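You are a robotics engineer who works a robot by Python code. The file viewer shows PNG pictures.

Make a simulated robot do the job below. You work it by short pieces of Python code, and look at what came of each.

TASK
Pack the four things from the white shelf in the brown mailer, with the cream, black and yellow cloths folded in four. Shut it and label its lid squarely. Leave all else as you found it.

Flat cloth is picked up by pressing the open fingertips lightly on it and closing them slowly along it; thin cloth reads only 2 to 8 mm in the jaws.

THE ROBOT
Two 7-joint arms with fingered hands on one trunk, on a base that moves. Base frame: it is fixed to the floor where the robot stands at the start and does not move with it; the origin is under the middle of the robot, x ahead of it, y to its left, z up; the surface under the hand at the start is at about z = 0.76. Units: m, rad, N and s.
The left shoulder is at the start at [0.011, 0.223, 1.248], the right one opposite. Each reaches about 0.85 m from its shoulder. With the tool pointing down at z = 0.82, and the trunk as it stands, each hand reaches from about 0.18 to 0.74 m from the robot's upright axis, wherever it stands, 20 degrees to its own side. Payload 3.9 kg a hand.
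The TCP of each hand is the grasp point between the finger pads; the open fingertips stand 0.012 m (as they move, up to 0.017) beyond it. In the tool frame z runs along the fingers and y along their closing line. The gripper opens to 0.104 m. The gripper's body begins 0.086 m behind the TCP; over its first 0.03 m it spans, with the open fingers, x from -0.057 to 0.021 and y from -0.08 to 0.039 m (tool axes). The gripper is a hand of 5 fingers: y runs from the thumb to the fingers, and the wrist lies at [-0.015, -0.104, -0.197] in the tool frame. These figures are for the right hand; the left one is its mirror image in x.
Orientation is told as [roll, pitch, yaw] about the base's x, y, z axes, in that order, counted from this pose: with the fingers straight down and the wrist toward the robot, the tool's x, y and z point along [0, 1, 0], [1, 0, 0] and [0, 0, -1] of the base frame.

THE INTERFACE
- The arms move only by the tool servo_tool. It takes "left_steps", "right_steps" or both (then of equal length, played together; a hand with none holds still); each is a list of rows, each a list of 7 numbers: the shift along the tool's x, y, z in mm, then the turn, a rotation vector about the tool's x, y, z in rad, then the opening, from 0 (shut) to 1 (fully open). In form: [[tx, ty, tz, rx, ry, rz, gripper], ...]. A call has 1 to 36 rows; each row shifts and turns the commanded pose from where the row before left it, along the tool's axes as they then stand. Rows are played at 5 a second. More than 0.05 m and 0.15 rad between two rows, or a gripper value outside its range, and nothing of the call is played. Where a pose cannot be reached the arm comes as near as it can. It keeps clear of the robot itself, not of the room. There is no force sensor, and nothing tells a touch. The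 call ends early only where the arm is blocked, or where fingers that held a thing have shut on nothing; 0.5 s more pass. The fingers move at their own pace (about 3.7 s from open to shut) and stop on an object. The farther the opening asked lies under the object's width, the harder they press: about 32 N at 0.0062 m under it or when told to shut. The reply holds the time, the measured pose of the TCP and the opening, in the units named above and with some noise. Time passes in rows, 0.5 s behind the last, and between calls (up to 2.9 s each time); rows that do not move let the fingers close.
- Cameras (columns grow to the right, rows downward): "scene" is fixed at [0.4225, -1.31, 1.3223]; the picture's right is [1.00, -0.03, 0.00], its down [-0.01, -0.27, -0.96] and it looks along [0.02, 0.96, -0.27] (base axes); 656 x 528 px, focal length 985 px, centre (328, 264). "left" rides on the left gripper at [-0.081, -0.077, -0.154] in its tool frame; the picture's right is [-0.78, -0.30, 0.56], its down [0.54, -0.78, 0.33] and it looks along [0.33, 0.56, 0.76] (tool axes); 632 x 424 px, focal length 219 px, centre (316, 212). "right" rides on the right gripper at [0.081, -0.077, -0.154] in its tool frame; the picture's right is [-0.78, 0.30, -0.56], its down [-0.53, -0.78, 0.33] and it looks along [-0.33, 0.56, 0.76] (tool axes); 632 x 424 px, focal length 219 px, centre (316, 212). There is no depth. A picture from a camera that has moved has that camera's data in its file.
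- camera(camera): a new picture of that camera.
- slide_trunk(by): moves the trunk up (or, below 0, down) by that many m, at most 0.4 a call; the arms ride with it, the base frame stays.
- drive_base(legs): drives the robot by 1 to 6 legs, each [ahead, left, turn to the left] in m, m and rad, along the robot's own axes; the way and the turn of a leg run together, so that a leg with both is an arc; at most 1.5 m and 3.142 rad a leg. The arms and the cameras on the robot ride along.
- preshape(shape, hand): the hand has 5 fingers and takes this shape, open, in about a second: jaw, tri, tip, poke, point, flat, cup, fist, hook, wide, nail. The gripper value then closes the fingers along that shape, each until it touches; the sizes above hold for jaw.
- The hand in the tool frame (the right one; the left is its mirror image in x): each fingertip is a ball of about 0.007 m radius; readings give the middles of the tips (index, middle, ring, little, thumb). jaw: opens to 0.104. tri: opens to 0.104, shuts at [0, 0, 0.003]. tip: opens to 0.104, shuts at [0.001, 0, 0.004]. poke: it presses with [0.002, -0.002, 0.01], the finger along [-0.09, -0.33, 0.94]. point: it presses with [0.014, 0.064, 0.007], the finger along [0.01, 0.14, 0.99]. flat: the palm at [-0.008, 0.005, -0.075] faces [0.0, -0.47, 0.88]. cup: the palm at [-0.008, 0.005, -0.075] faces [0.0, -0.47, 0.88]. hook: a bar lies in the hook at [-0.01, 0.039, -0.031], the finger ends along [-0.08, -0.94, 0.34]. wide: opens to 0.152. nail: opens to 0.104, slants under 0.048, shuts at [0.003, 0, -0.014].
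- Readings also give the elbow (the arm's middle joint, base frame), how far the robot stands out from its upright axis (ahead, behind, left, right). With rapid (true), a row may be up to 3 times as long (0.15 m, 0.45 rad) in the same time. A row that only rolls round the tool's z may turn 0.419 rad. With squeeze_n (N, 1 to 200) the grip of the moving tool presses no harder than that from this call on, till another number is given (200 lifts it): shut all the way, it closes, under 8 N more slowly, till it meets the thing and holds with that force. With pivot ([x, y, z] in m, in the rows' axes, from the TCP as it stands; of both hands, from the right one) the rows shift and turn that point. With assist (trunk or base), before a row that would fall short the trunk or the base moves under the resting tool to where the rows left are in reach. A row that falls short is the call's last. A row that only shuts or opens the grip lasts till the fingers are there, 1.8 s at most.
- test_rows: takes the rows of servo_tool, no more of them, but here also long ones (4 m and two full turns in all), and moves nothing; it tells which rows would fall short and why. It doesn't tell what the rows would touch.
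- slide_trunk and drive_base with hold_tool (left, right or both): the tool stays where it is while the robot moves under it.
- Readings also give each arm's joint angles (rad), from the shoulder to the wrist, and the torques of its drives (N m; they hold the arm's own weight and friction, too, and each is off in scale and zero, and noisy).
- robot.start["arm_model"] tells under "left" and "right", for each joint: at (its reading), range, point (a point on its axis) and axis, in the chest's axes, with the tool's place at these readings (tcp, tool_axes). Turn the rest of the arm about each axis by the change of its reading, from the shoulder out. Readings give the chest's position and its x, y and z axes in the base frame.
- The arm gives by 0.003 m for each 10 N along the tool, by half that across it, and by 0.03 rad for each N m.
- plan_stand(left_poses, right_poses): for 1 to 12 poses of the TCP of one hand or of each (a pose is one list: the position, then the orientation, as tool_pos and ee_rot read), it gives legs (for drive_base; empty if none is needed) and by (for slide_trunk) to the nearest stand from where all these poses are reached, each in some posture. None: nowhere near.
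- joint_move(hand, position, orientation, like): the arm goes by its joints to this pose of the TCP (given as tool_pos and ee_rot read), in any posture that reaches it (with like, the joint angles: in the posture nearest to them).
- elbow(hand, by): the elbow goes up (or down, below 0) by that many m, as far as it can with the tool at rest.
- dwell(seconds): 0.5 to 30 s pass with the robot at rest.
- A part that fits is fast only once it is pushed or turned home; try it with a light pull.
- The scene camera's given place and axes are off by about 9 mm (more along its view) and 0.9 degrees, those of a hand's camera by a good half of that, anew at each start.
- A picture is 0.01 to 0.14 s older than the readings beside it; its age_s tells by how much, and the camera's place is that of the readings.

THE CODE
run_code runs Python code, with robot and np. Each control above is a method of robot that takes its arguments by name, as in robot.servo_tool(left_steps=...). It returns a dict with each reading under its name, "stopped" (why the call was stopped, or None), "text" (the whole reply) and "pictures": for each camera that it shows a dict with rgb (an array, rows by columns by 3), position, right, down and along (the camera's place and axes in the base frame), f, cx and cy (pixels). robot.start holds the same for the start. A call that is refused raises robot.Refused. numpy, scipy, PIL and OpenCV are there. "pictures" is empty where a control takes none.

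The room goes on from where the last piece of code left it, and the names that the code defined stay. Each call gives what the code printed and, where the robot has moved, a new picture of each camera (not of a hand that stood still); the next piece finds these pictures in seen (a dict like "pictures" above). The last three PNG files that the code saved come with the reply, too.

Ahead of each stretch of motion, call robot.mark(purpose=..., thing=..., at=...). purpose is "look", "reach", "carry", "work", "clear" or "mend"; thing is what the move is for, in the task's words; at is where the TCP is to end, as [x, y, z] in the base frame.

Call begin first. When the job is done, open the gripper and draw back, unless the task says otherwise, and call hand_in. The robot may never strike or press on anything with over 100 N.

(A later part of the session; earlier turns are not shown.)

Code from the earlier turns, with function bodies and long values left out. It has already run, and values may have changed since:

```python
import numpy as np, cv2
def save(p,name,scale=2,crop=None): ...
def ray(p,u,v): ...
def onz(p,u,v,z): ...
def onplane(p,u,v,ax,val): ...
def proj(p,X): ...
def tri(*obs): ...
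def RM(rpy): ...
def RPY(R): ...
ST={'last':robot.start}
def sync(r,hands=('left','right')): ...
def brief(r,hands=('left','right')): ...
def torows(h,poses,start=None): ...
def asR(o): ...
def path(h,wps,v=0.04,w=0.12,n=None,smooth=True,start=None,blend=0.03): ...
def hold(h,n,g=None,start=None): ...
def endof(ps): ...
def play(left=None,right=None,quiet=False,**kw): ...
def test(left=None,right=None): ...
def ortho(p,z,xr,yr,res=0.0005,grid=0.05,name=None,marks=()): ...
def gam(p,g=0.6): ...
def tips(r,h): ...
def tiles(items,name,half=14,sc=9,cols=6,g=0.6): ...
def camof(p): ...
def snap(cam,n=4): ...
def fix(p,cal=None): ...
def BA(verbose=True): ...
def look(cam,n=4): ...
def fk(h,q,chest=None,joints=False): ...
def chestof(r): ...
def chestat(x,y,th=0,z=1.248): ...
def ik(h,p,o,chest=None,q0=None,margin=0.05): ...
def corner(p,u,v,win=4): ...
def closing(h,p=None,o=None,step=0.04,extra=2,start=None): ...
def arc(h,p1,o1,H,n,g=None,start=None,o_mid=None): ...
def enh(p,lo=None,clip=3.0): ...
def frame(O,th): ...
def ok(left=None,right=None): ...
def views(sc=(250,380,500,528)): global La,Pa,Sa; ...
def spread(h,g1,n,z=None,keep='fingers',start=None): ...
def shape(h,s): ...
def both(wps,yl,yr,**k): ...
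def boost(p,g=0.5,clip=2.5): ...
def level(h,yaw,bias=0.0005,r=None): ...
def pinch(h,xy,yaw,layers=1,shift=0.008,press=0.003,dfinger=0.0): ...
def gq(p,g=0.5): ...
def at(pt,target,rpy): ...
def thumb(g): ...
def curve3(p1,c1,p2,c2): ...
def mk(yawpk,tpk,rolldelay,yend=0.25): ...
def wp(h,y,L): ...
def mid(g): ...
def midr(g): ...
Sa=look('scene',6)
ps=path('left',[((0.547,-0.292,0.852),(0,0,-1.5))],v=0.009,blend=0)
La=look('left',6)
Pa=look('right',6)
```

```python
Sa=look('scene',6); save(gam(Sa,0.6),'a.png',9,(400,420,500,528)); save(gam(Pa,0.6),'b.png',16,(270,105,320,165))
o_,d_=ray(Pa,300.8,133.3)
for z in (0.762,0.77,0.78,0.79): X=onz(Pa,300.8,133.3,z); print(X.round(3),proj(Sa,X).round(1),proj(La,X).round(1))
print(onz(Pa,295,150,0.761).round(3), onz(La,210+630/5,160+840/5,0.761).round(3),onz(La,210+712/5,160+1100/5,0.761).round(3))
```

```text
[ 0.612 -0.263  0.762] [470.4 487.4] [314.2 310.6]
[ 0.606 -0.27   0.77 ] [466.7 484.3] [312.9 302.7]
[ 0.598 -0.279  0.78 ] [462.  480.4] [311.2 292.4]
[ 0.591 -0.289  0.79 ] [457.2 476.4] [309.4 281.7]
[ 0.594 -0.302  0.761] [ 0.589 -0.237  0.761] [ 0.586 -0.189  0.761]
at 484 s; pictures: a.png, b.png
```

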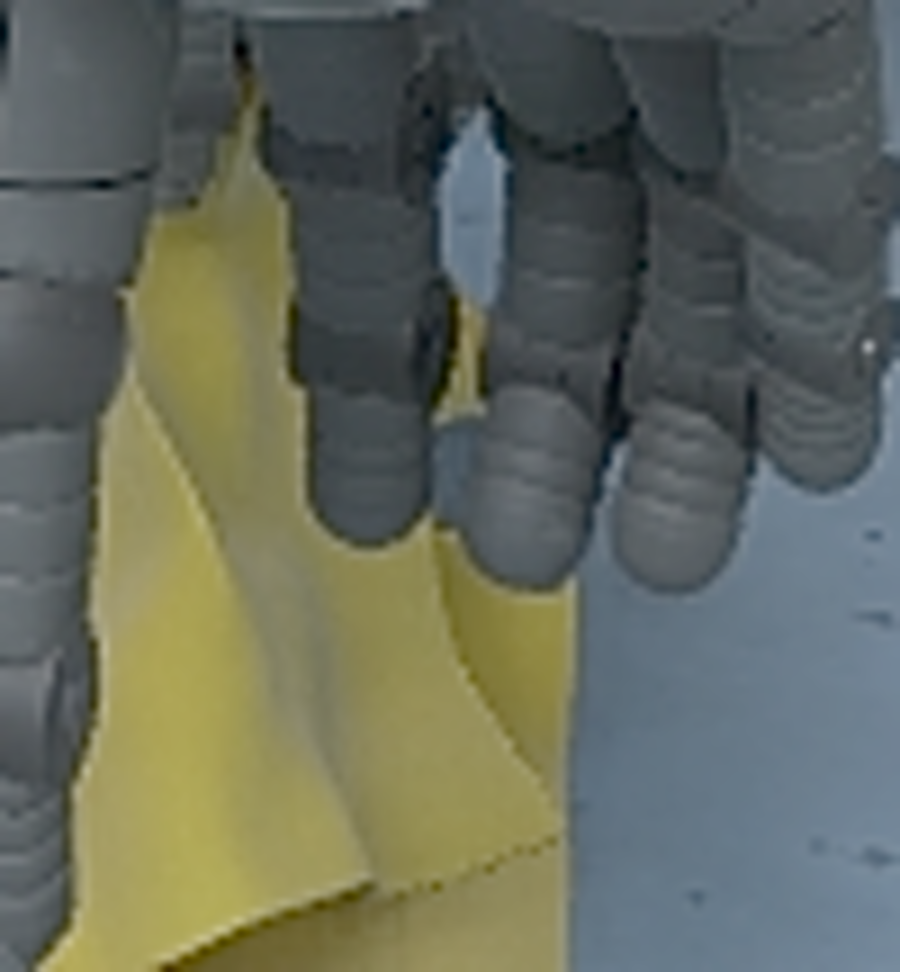

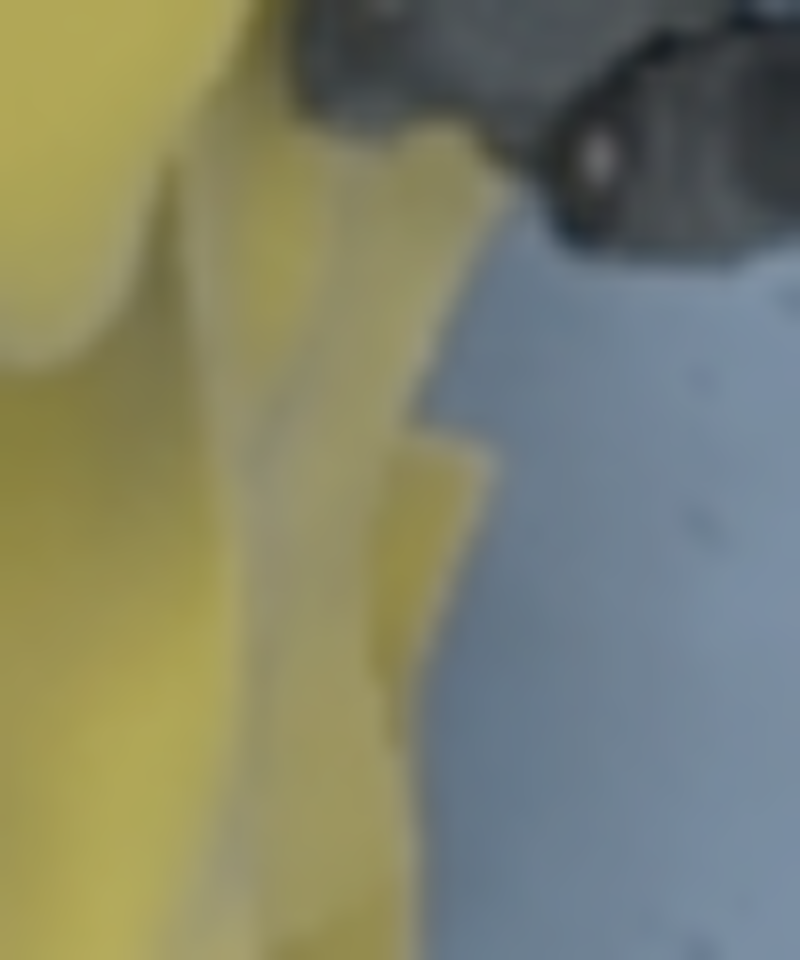

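```python
robot.mark(purpose='mend',thing='yellow cloth: pinch both layers at the middle',at=[0.562,-0.282,0.77])
R_l=(0,-0.027,-1.52)
ps=path('left',[((0.562,-0.282,0.795),R_l)],v=0.011,blend=0)
p0=ps[-1][0]
for i in range(1,8): ps.append((p0+np.array([0,0,-0.001*i]),RM(R_l),0.4*i/7))
ps+=path('left',[((0.562,-0.282,0.776),R_l),((0.562,-0.282,0.7688),R_l)],n=4,start=endof(ps),blend=0)
r=play(left=ps); print(tips(r,'left').round(4))
La=look('left',6); save(gam(La,0.7),'a.png',4,(210,130,500,424)); Pa=look('right',6); save(gam(Pa,0.7),'b.png',7,(190,50,330,220))
```

```text
t=490.0 stopped=None base=[0.127, -0.1579, 0.008]
 left [0.5625, -0.2839, 0.7756] [0.002, -0.021, -1.522] w=0.0416 err(mm)=[ 0.5 -1.9  6.8] elbow=[0.42, 0.062, 1.086]
[[ 0.5578 -0.3122  0.773 ]
 [ 0.5742 -0.311   0.7724]
 [ 0.5917 -0.31    0.7756]
 [ 0.6072 -0.3125  0.7882]
 [ 0.5609 -0.2551  0.7721]]
at 490 s; pictures: scene, left, a.png, b.png
```

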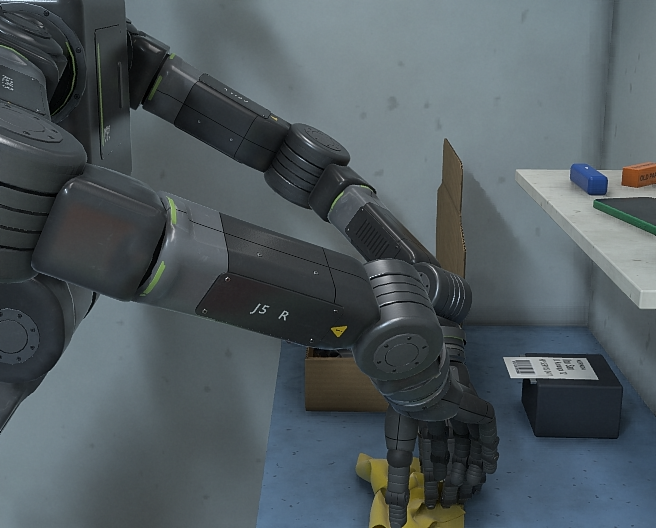

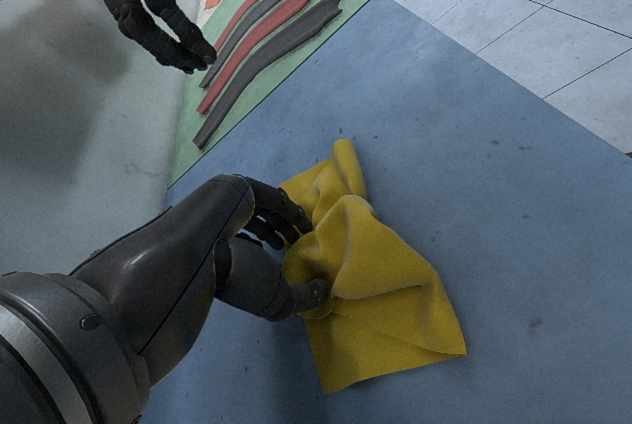

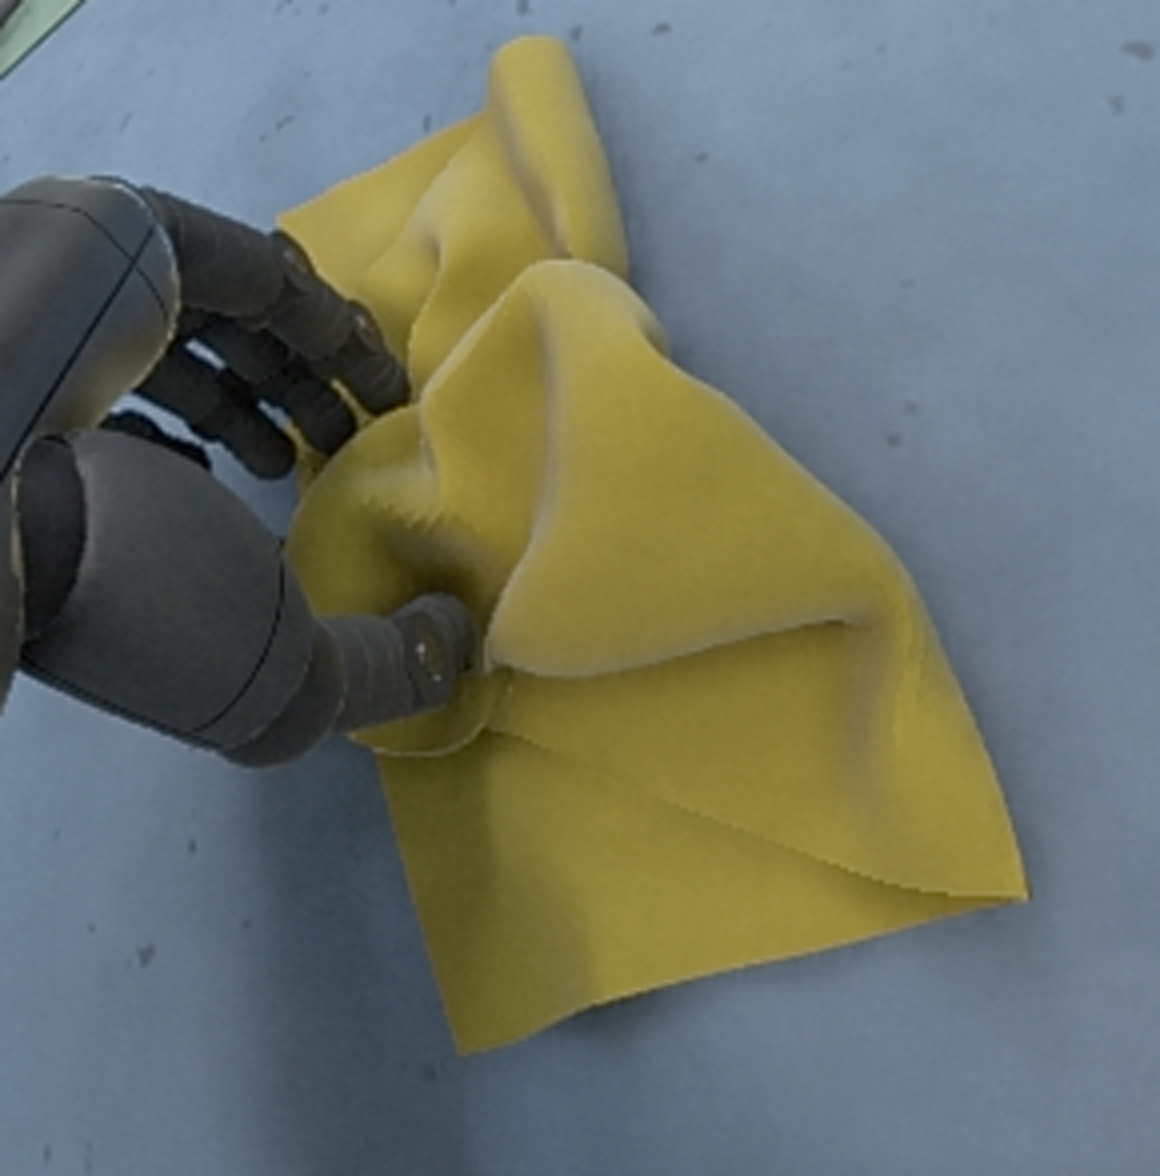

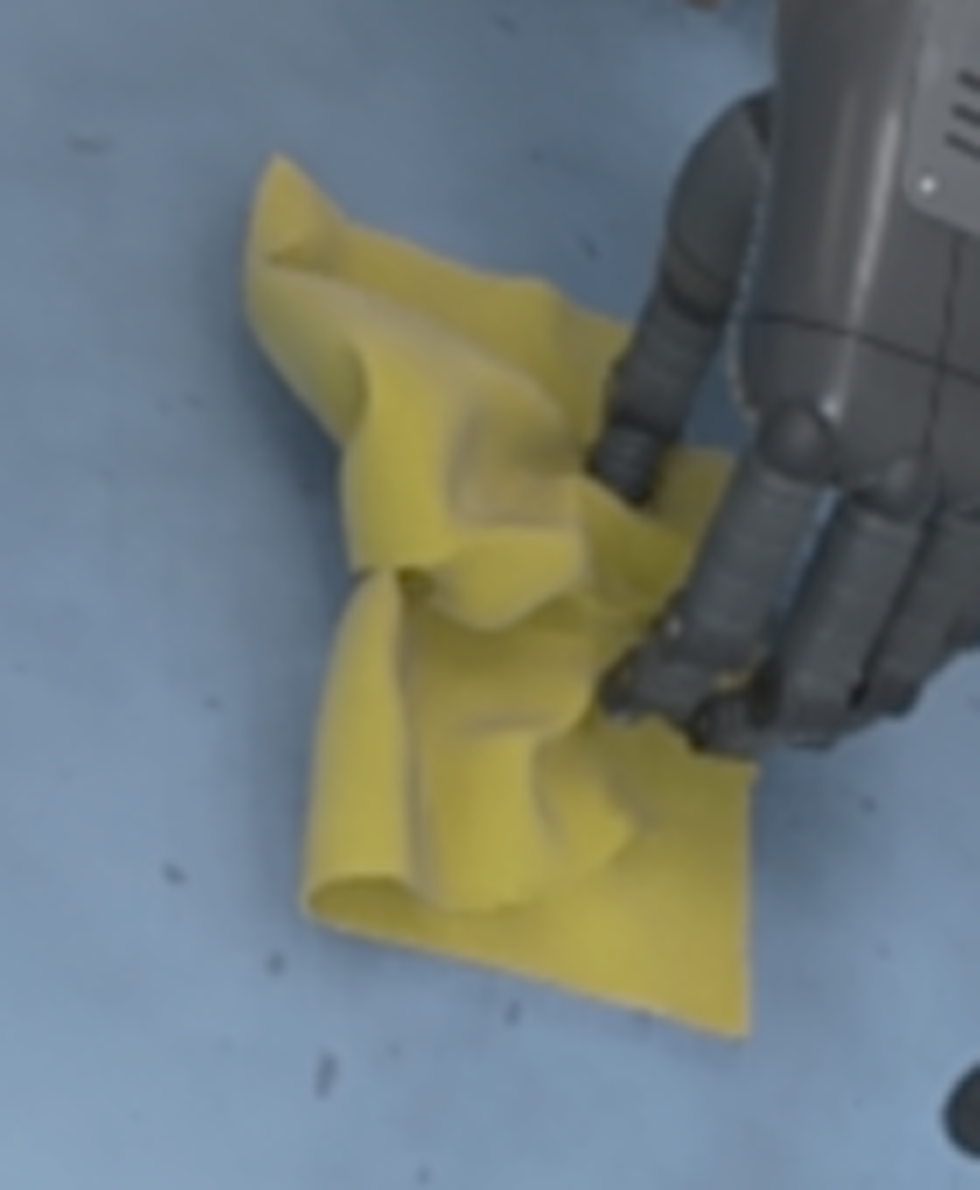

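```python
robot.mark(purpose='mend',thing='yellow cloth: smooth the upper layer outward',at=[0.562,-0.284,0.7755])
p0=np.array([0.562,-0.284,0.7755])
ps=[(p0,RM((0,-0.02,-1.52)),0.4)]
for i in range(1,12): ps.append((p0+np.array([0,-0.0003*i,-0.0002*i]),RM((0,-0.02,-1.52)),0.4+0.6*i/11))
ps+=hold('left',2,start=endof(ps))
r=play(left=ps); print(tips(r,'left').round(4))
ps=path('left',[((0.562,-0.287,0.80),),((0.555,-0.27,0.835),(0,0,-1.5),0.8)],v=0.02,blend=0.005)
r=play(left=ps)
La=look('left',6); ortho(gq(La,0.7),0.765,(0.42,0.64),(-0.44,-0.14),res=0.0003,name='a.png'); Pa=look('right',6); ortho(gq(Pa,0.7),0.765,(0.42,0.64),(-0.44,-0.14),res=0.0003,name='b.png')
```

```text
t=499.3 stopped=None base=[0.127, -0.1579, 0.008]
 left [0.562, -0.2876, 0.7737] [0.0, -0.014, -1.522] w=0.0920 err(mm)=[ 0.  -0.3  0.4] elbow=[0.42, 0.058, 1.086]
[[ 0.5597 -0.3455  0.7718]
 [ 0.5754 -0.3463  0.7709]
 [ 0.5922 -0.3458  0.7749]
 [ 0.6078 -0.3422  0.7936]
 [ 0.5593 -0.2305  0.7716]]
t=501.2 stopped=None base=[0.127, -0.1579, 0.008]
 left [0.5548, -0.2705, 0.8346] [0.003, -0.003, -1.505] w=0.0748 err(mm)=[-0.2 -0.5 -0.4] elbow=[0.438, 0.098, 1.128]
at 501 s; pictures: scene, left, a.png, b.png
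```

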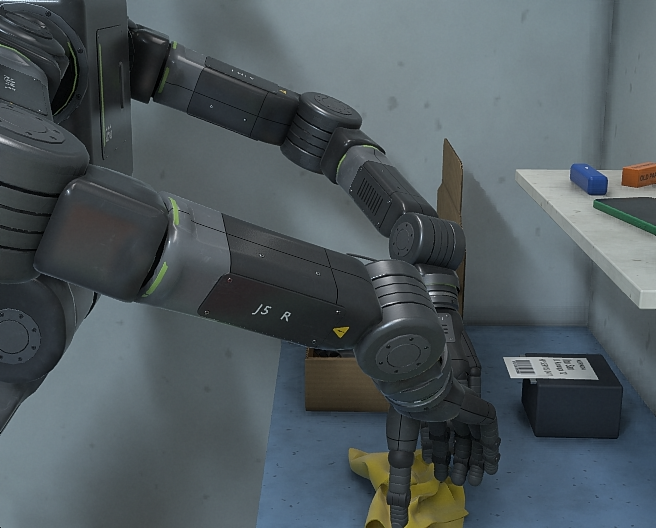

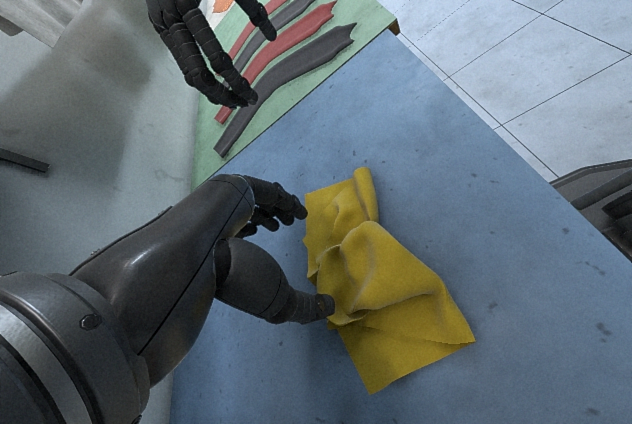

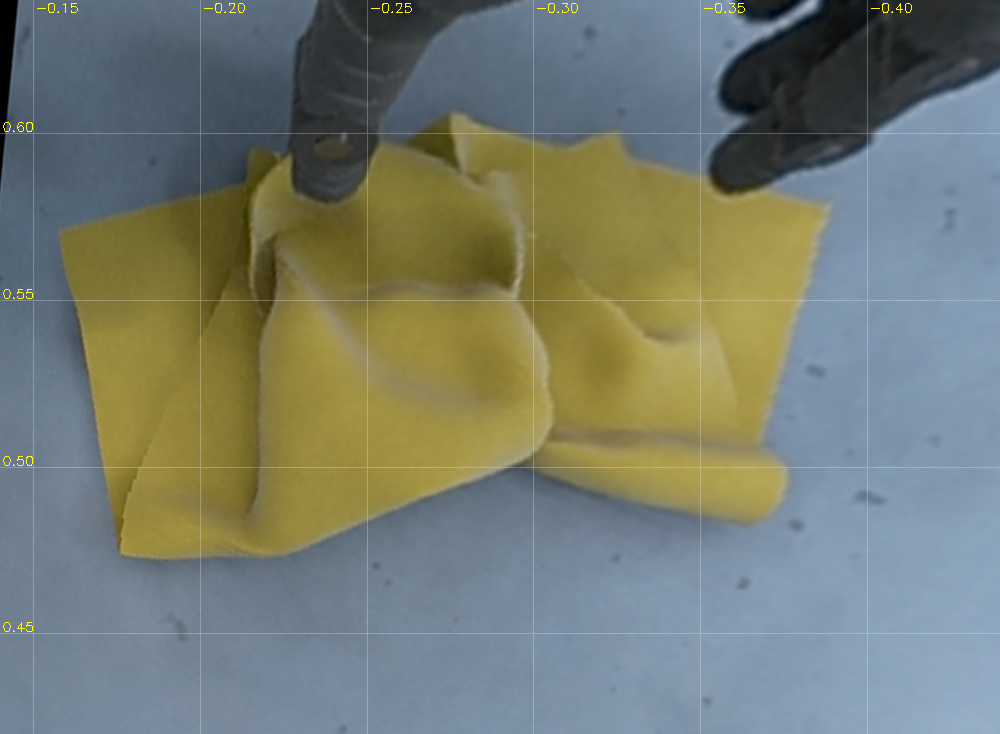

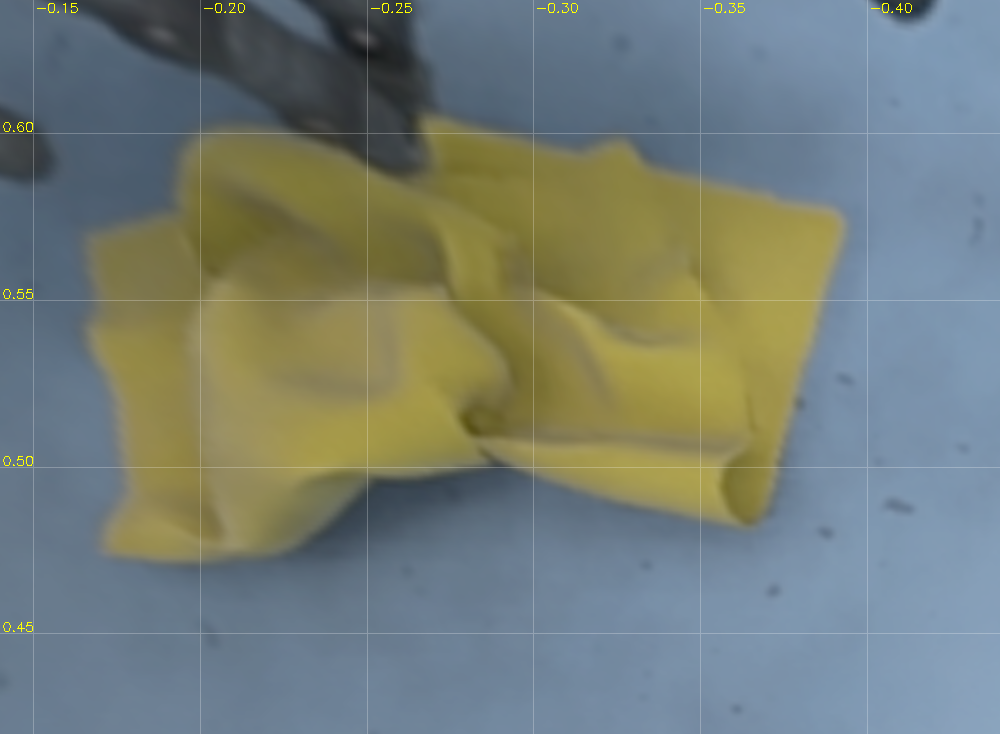

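```python
robot.mark(purpose='mend',thing='yellow cloth: both sides of the upper layer',at=[0.545,-0.15,0.795])
r=shape('left','point'); r=shape('right','point')
TL=np.array([-0.0141,0.0635,-0.0006]); TR=TL*np.array([-1,1,1])
ol=(0,0.1,-1.45); orr=(0,0.1,1.45)
pl=path('left',[(at(TL,(0.553,-0.25,0.835),ol),ol),(at(TL,(0.545,-0.210,0.80),ol),ol)],n=8,blend=0.01)
pr=path('right',[(at(TR,(0.565,-0.37,0.85),orr),orr),(at(TR,(0.575,-0.329,0.80),orr),orr)],n=8,blend=0.01)
for h,ps in (('left',pl),('right',pr)):
    q=None
    for p,R,g in ps: q,e,a,el=ik(h,p,R,q0=q)
    print(h,ps[-1][0].round(3),el.round(3),e,q.round(2))
print(ok(left=pl,right=pr))
```

```text
left point None 0.0 [[-0.0142, 0.0655, -0.0009], [0.0096, -0.008, -0.052], [0.0248, -0.0098, -0.0588], [0.0357, -0.0103, -0.0621], [-0.018, 0.0329, -0.0273]]
right point None 0.0 [[0.0139, 0.0684, -0.0033], [-0.01, -0.0078, -0.0519], [-0.0252, -0.0103, -0.0592], [-0.0362, -0.0096, -0.0624], [0.0191, 0.0336, -0.027]]
left [ 0.551 -0.146  0.806] [0.42  0.181 1.136] 0.0 [ 1.21  0.42 -1.8   1.46  1.53 -0.67 -0.49]
right [ 0.581 -0.393  0.806] [ 0.346 -0.614  1.139] 0.0 [ 1.09  0.85 -1.57  1.37  1.86 -0.86 -1.17]
True
at 505 s; pictures: scene, right, left
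```

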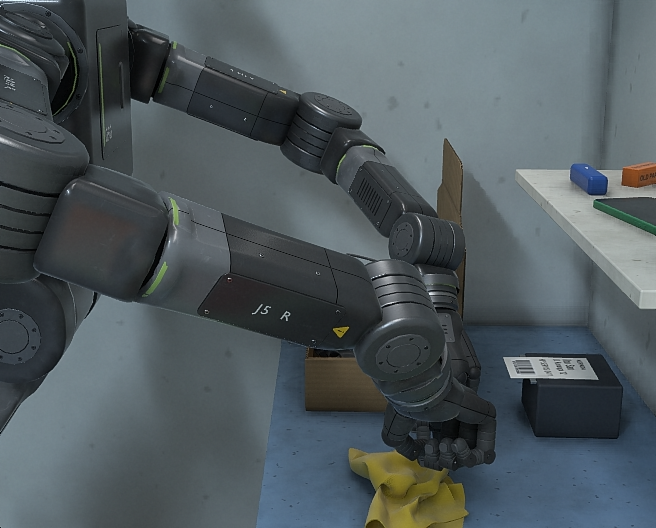

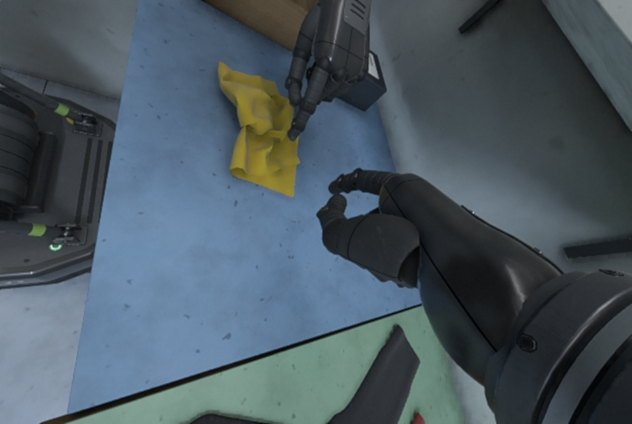

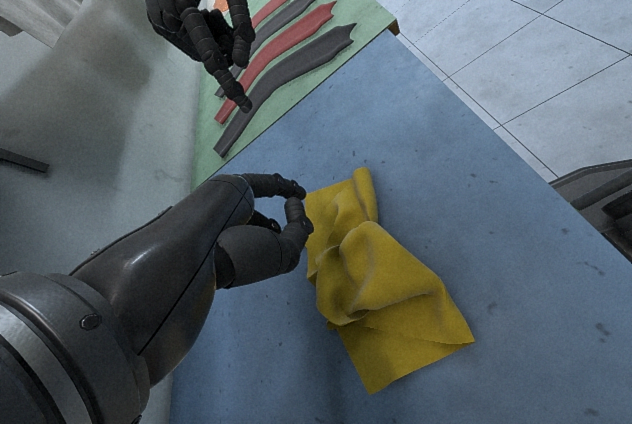

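```python
import inspect
Pa=look('right');La=look('left');Sa=look('scene')
save(Sa,'a.png',2);save(gam(Pa,0.8),'b.png',2);save(gam(La,0.8),'c.png',2)
print(len(pl),len(pr)); print(pl[-1][0],RPY(pl[-1][1]),pr[-1][0],RPY(pr[-1][1]))
print(ST['last']['text'])
```

```text
8 8
[ 0.5514 -0.1455  0.8057] [ 0.    0.1  -1.45] [ 0.5814 -0.3935  0.8057] [0.   0.1  1.45]
time: 504.6
left_tool_pos: [0.5549, -0.2704, 0.8344]
left_ee_rot: [0.003, -0.003, -1.505]
left_gripper_width: 0.0
left_shape: point
left_fingertips: [[-0.0148, 0.0627, 0.0001], [0.0102, -0.0069, -0.0575], [0.0245, -0.0098, -0.0633], [0.0373, -0.0094, -0.0676], [-0.0177, 0.0312, -0.0269]]
left_joint angles: [1.208, 0.152, -1.731, 1.279, 1.571, -0.661, -0.489]
left_joint torques: [14.49, -1.44, 6.37, 0.91, 0.28, 0.76, 0.1]
left_elbow: [0.438, 0.098, 1.128]
right_tool_pos: [0.5256, -0.4994, 0.8857]
right_ee_rot: [0.0, 0.002, 1.0]
right_gripper_width: 0.0
right_shape: point
right_fingertips: [[0.0139, 0.0684, -0.0033], [-0.01, -0.0078, -0.0519], [-0.0252, -0.0103, -0.0592], [-0.0362, -0.0096, -0.0624], [0.0191, 0.0336, -0.027]]
right_joint angles: [1.096, 1.347, -1.531, 1.751, 1.908, -0.672, -0.887]
right_joint torques: [10.05, 5.79, 7.49, 1.69, 0.36, 0.43, -0.17]
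right_elbow: [0.222, -0.695, 1.206]
trunk travel left (down, up): [-0.361, 0.03]
robot x, y, heading: [0.127, -0.1579, 0.008]
stands out: [0.49, 0.32, 0.32, 0.6]
chest position: [0.0976, -0.1603, 1.2475]
chest axes: [[1.0, 0.0076, -0.0052], [-0.0076, 1.0, 0.0021], [0.0053, -0.0021, 1.0]]
at 505 s; pictures: a.png, b.png, c.png
```

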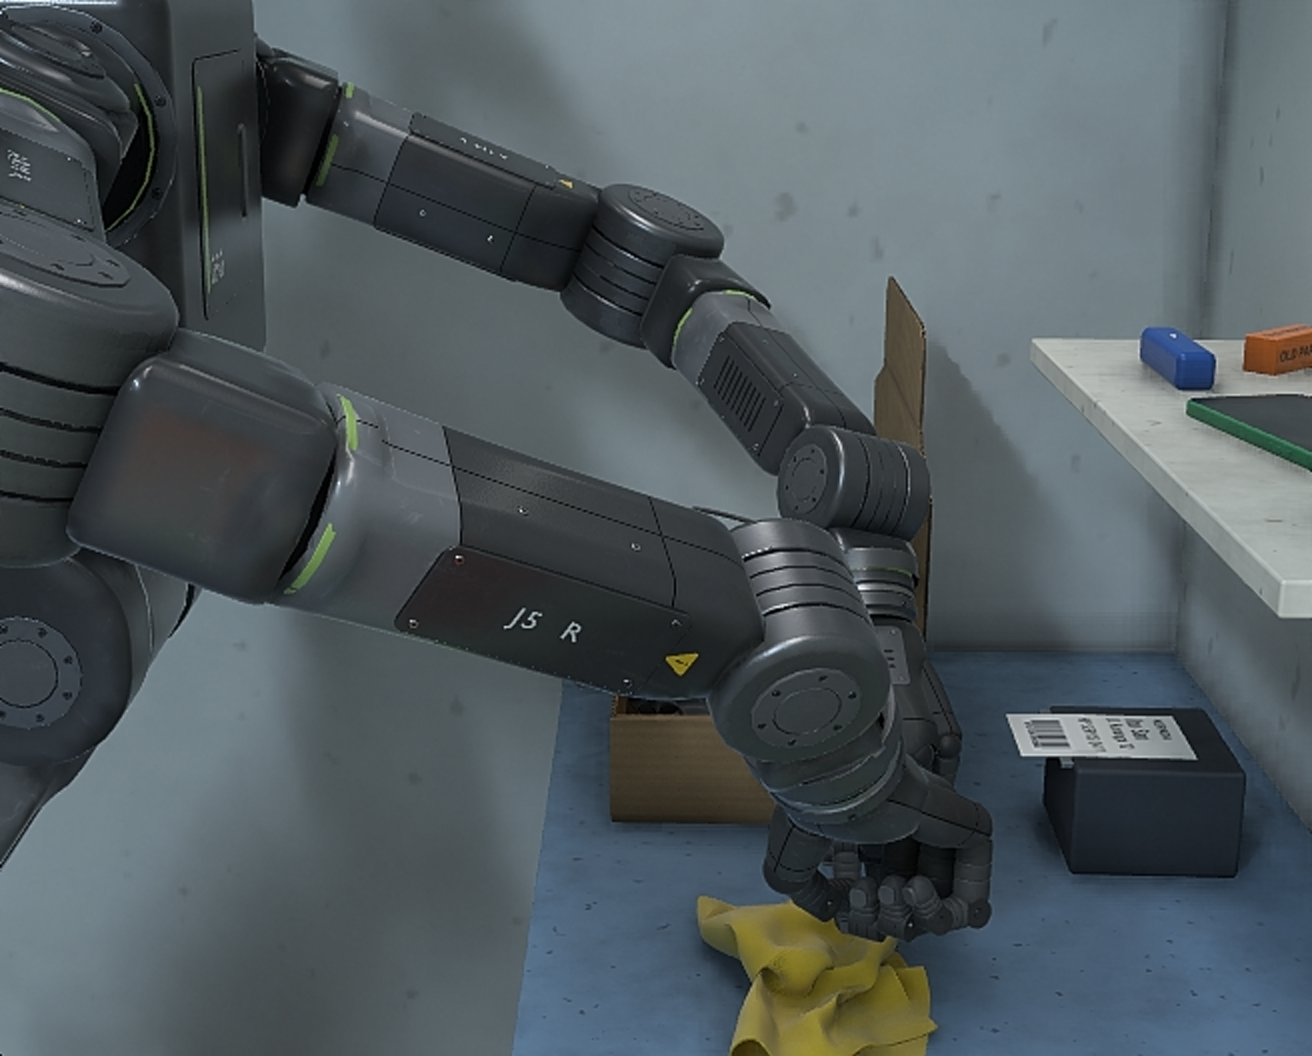

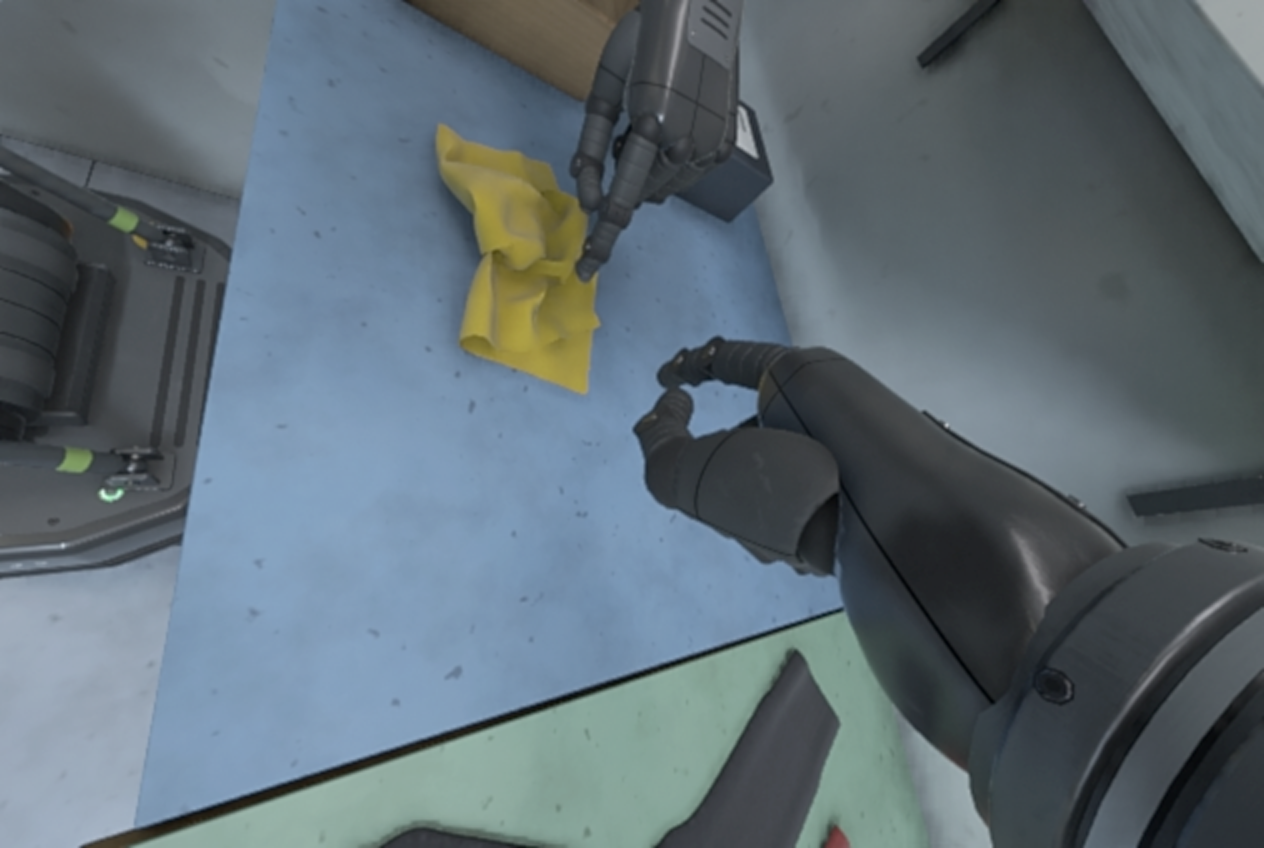

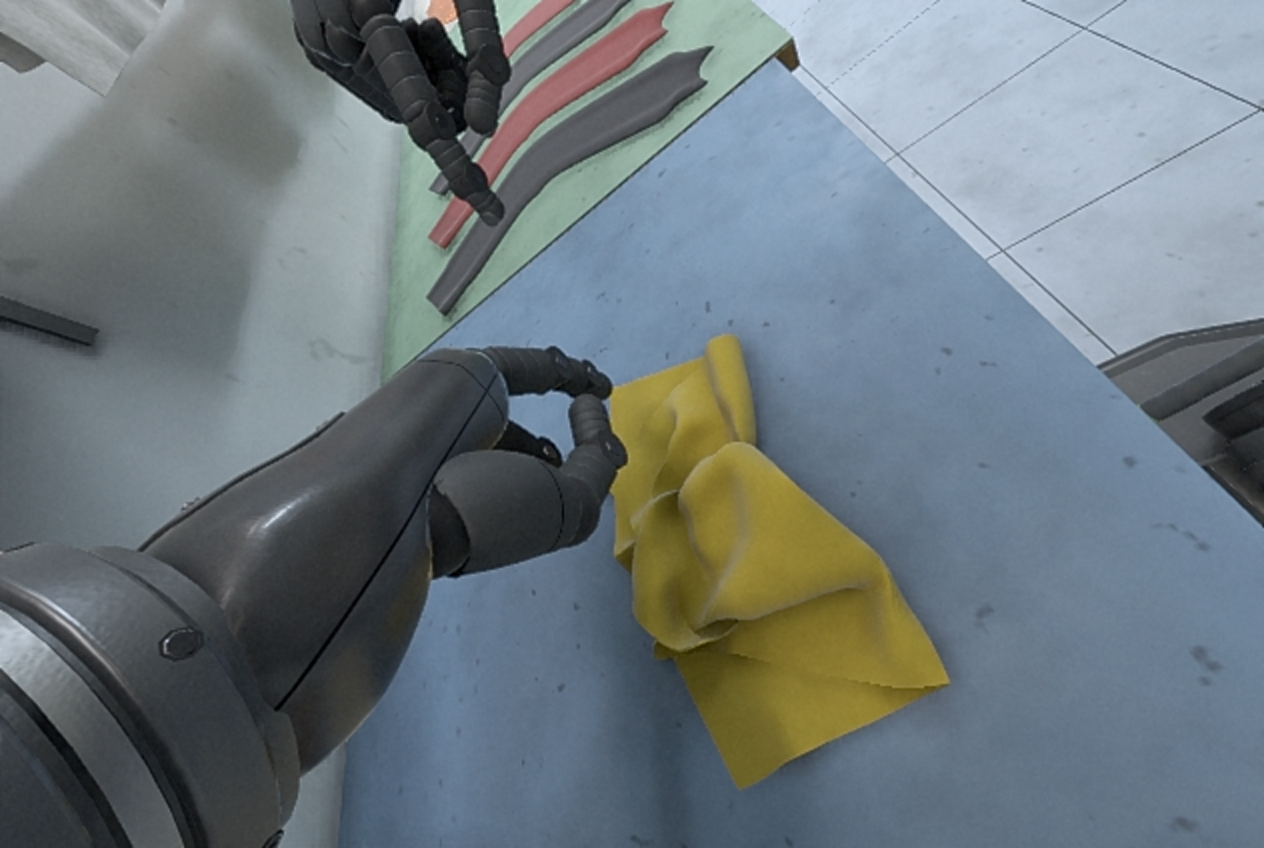

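```python
mk=[(0.545,-0.210),(0.575,-0.329),(0.596,-0.217),(0.60,-0.326)]
ortho(gq(La,0.8),0.763,(0.43,0.66),(-0.43,-0.12),0.0003,0.05,'a.png',mk)
ortho(gq(Pa,0.8),0.763,(0.43,0.66),(-0.43,-0.12),0.0003,0.05,'b.png',mk)
save(Sa,'c.png',7,(335,435,485,528))
```

```text
at 505 s; pictures: a.png, b.png, c.png
```

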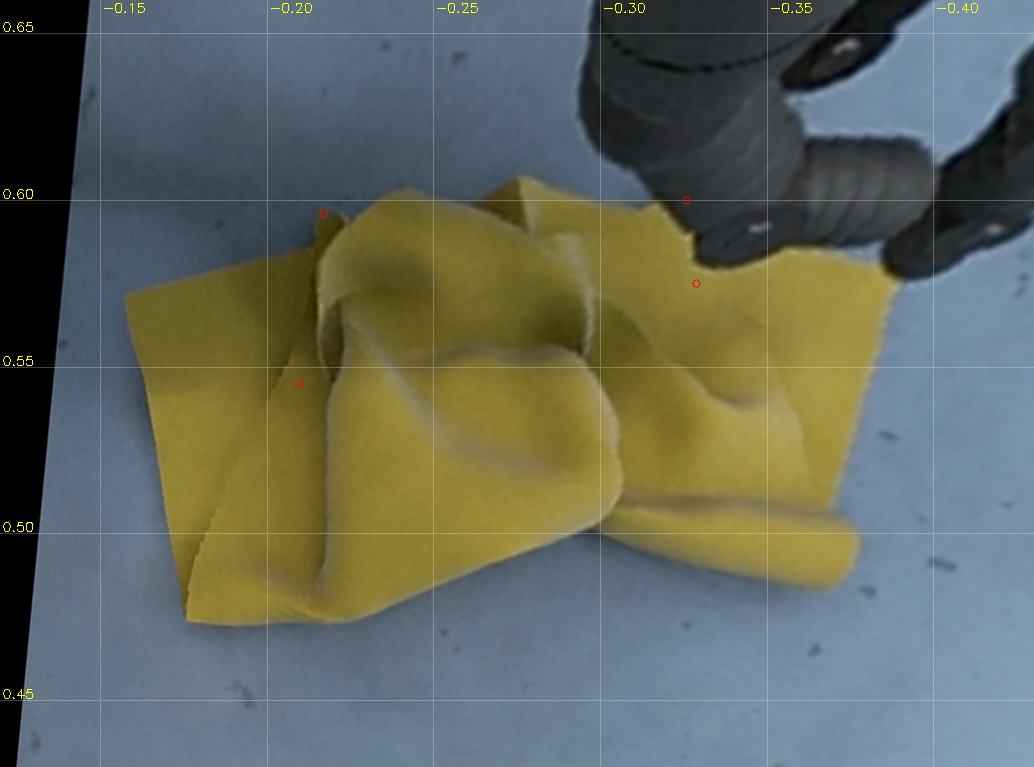

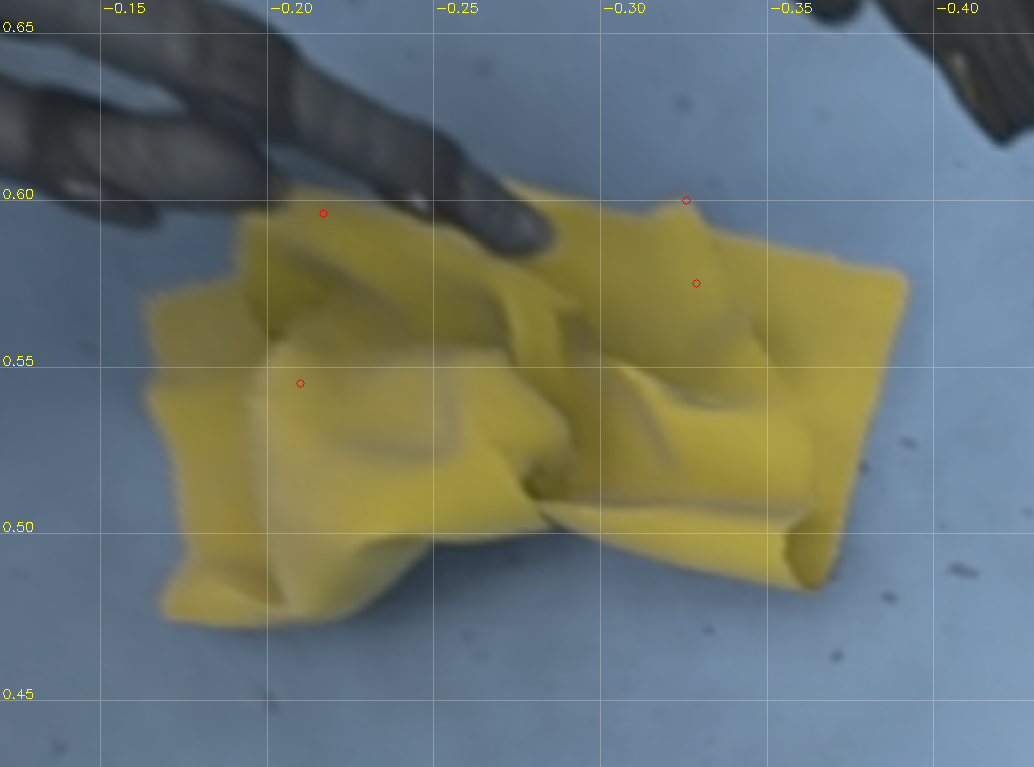

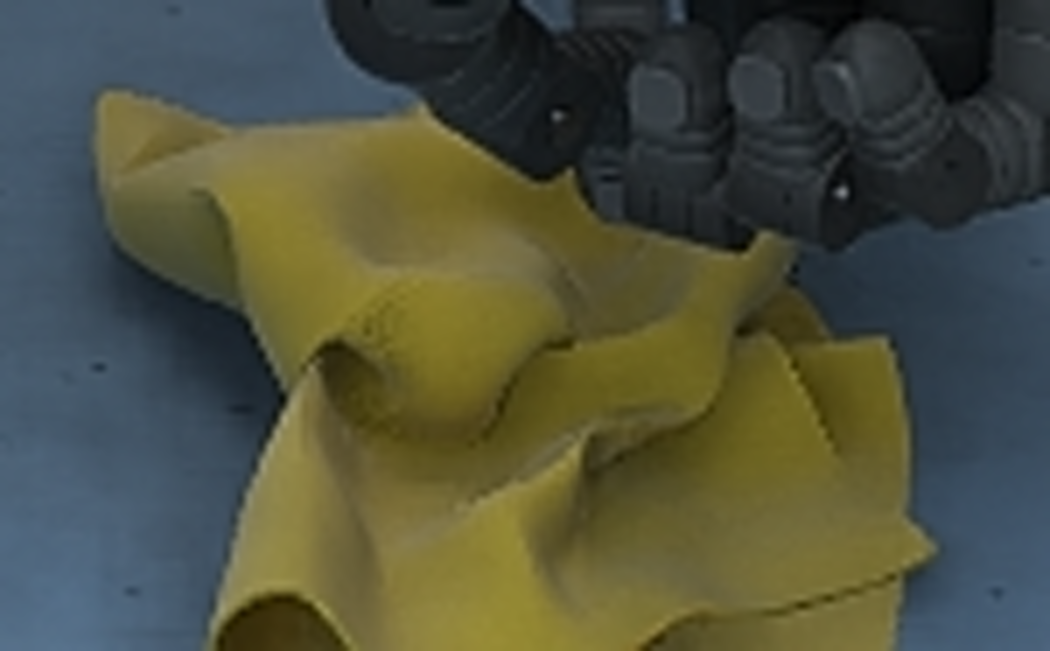

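```python
robot.mark(purpose='mend',thing='yellow cloth',at=[0.551,-0.146,0.806])
r=play(pl,pr)
print(tips(r,'left')[0],tips(r,'right')[0]); print(r['left_fingertips'],r['right_fingertips'])
views((300,400,500,528))
```

```text
t=506.7 stopped=None base=[0.127, -0.1579, 0.008]
 left [0.5516, -0.1455, 0.8048] [0.0, 0.101, -1.454] w=0.0000 err(mm)=[ 0.2  0.  -0.9] elbow=[0.421, 0.182, 1.137]
 right [0.5803, -0.3933, 0.8058] [0.0, 0.101, 1.45] w=0.0000 err(mm)=[-1.1  0.2  0.1] elbow=[0.343, -0.613, 1.139]
[ 0.5442 -0.2092  0.7984] [ 0.574  -0.3292  0.7997]
[[-0.0148, 0.0627, 0.0001], [0.0102, -0.0069, -0.0575], [0.0245, -0.0098, -0.0633], [0.0373, -0.0094, -0.0676], [-0.0177, 0.0312, -0.0269]] [[0.014, 0.0632, -0.0003], [-0.0097, -0.0066, -0.0581], [-0.0248, -0.01, -0.0633], [-0.0374, -0.0109, -0.0666], [0.0179, 0.0293, -0.0265]]
at 507 s; pictures: scene, right, left, a.png, b.png, c.png
```

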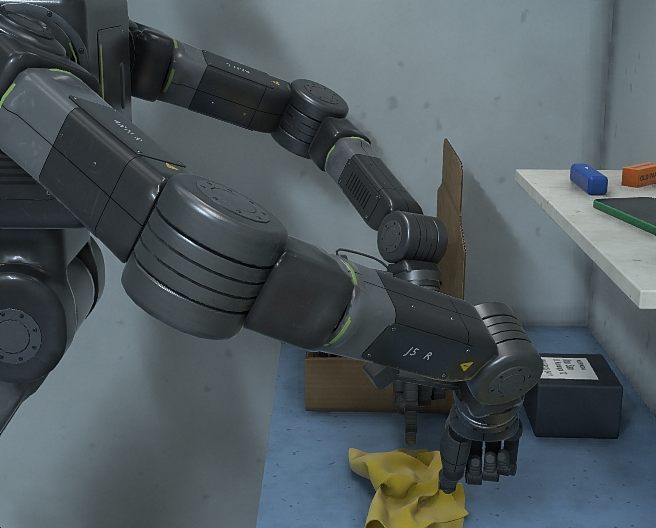

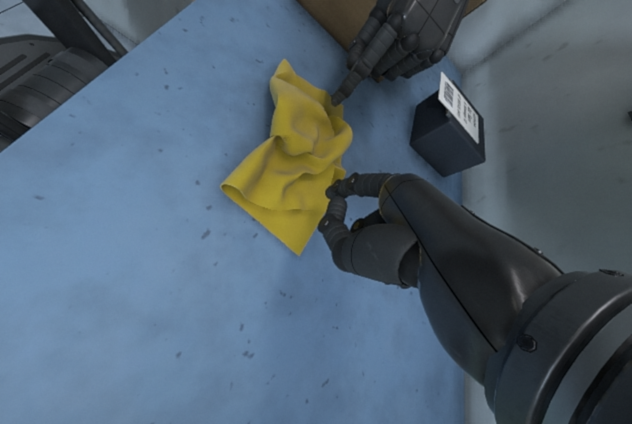

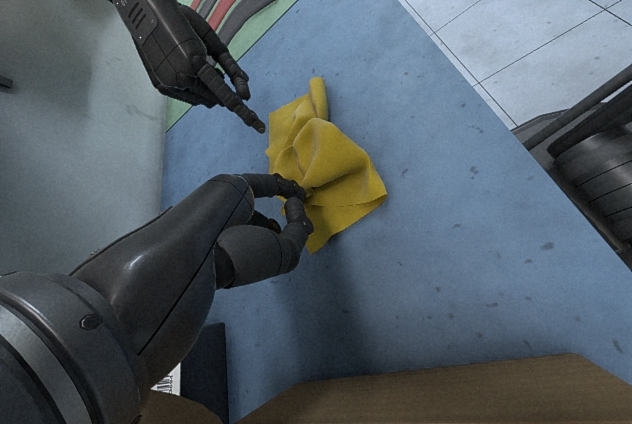

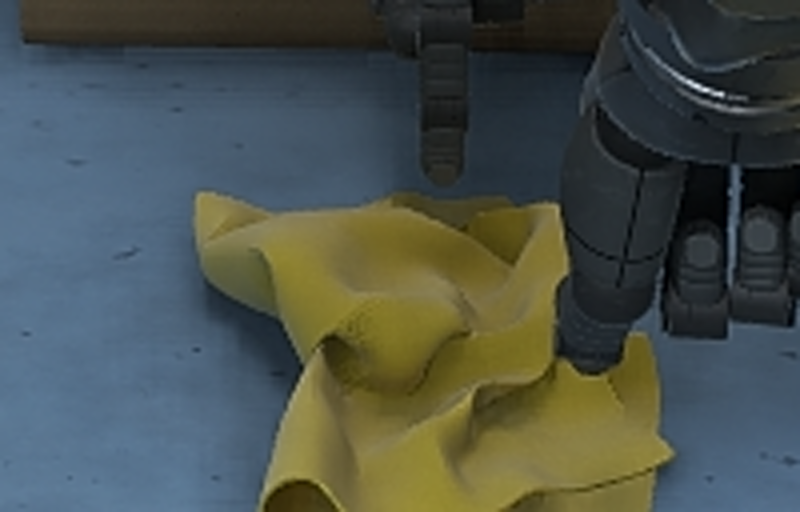

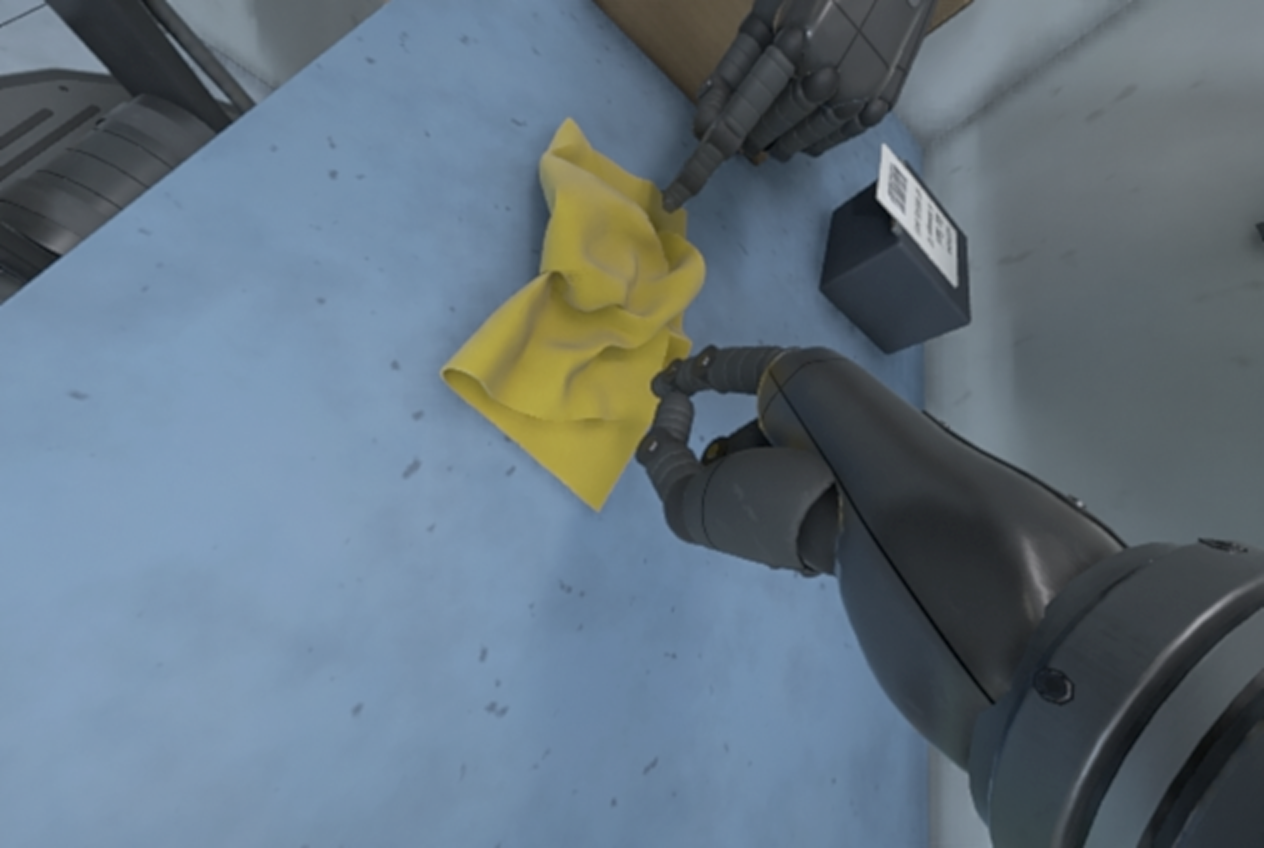

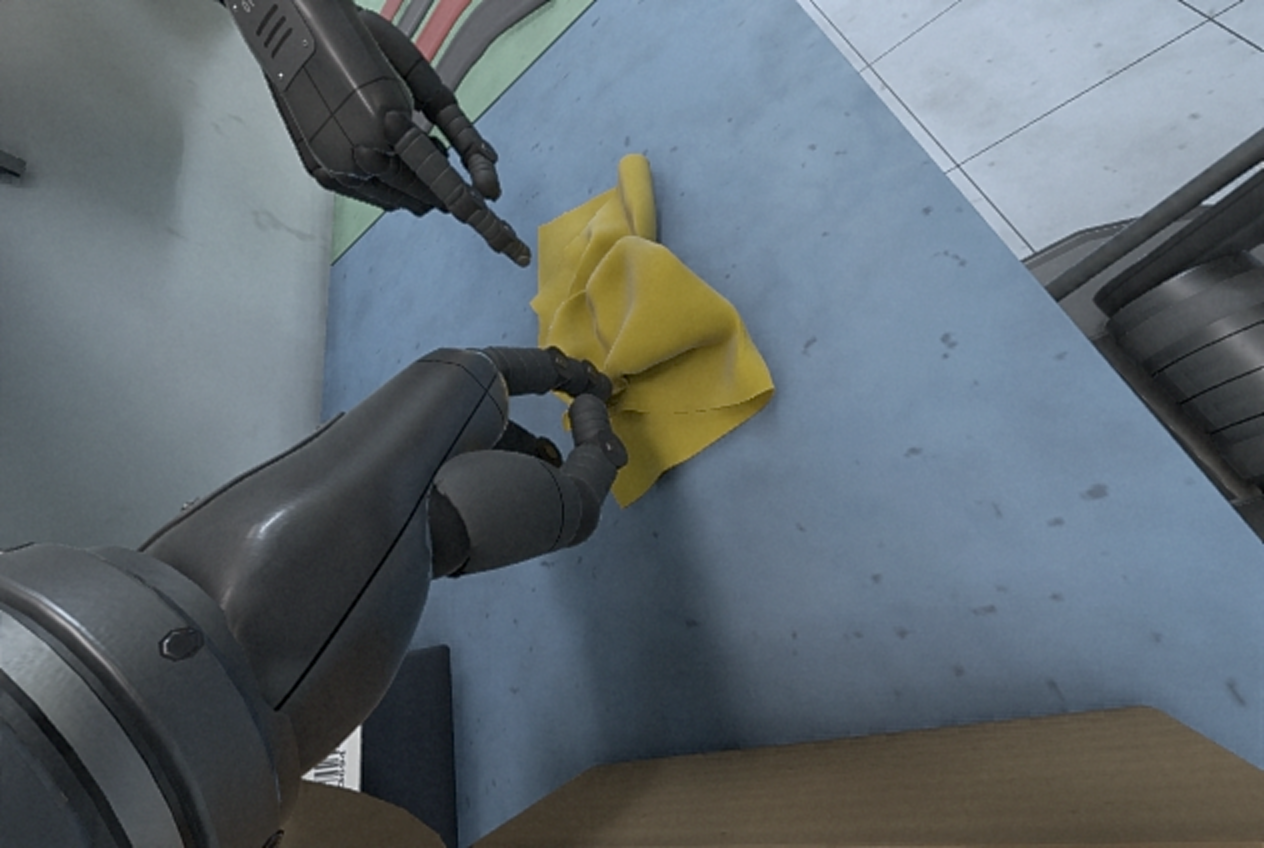

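```python
mk=[(0.545,-0.209),(0.574,-0.329),(0.596,-0.217),(0.60,-0.326)]
ortho(gq(La,0.8),0.764,(0.43,0.66),(-0.43,-0.12),0.0003,0.05,'a.png',mk)
ortho(gq(Pa,0.8),0.764,(0.43,0.66),(-0.43,-0.12),0.0003,0.05,'b.png',mk)
```

```text
at 507 s; pictures: a.png, b.png
```

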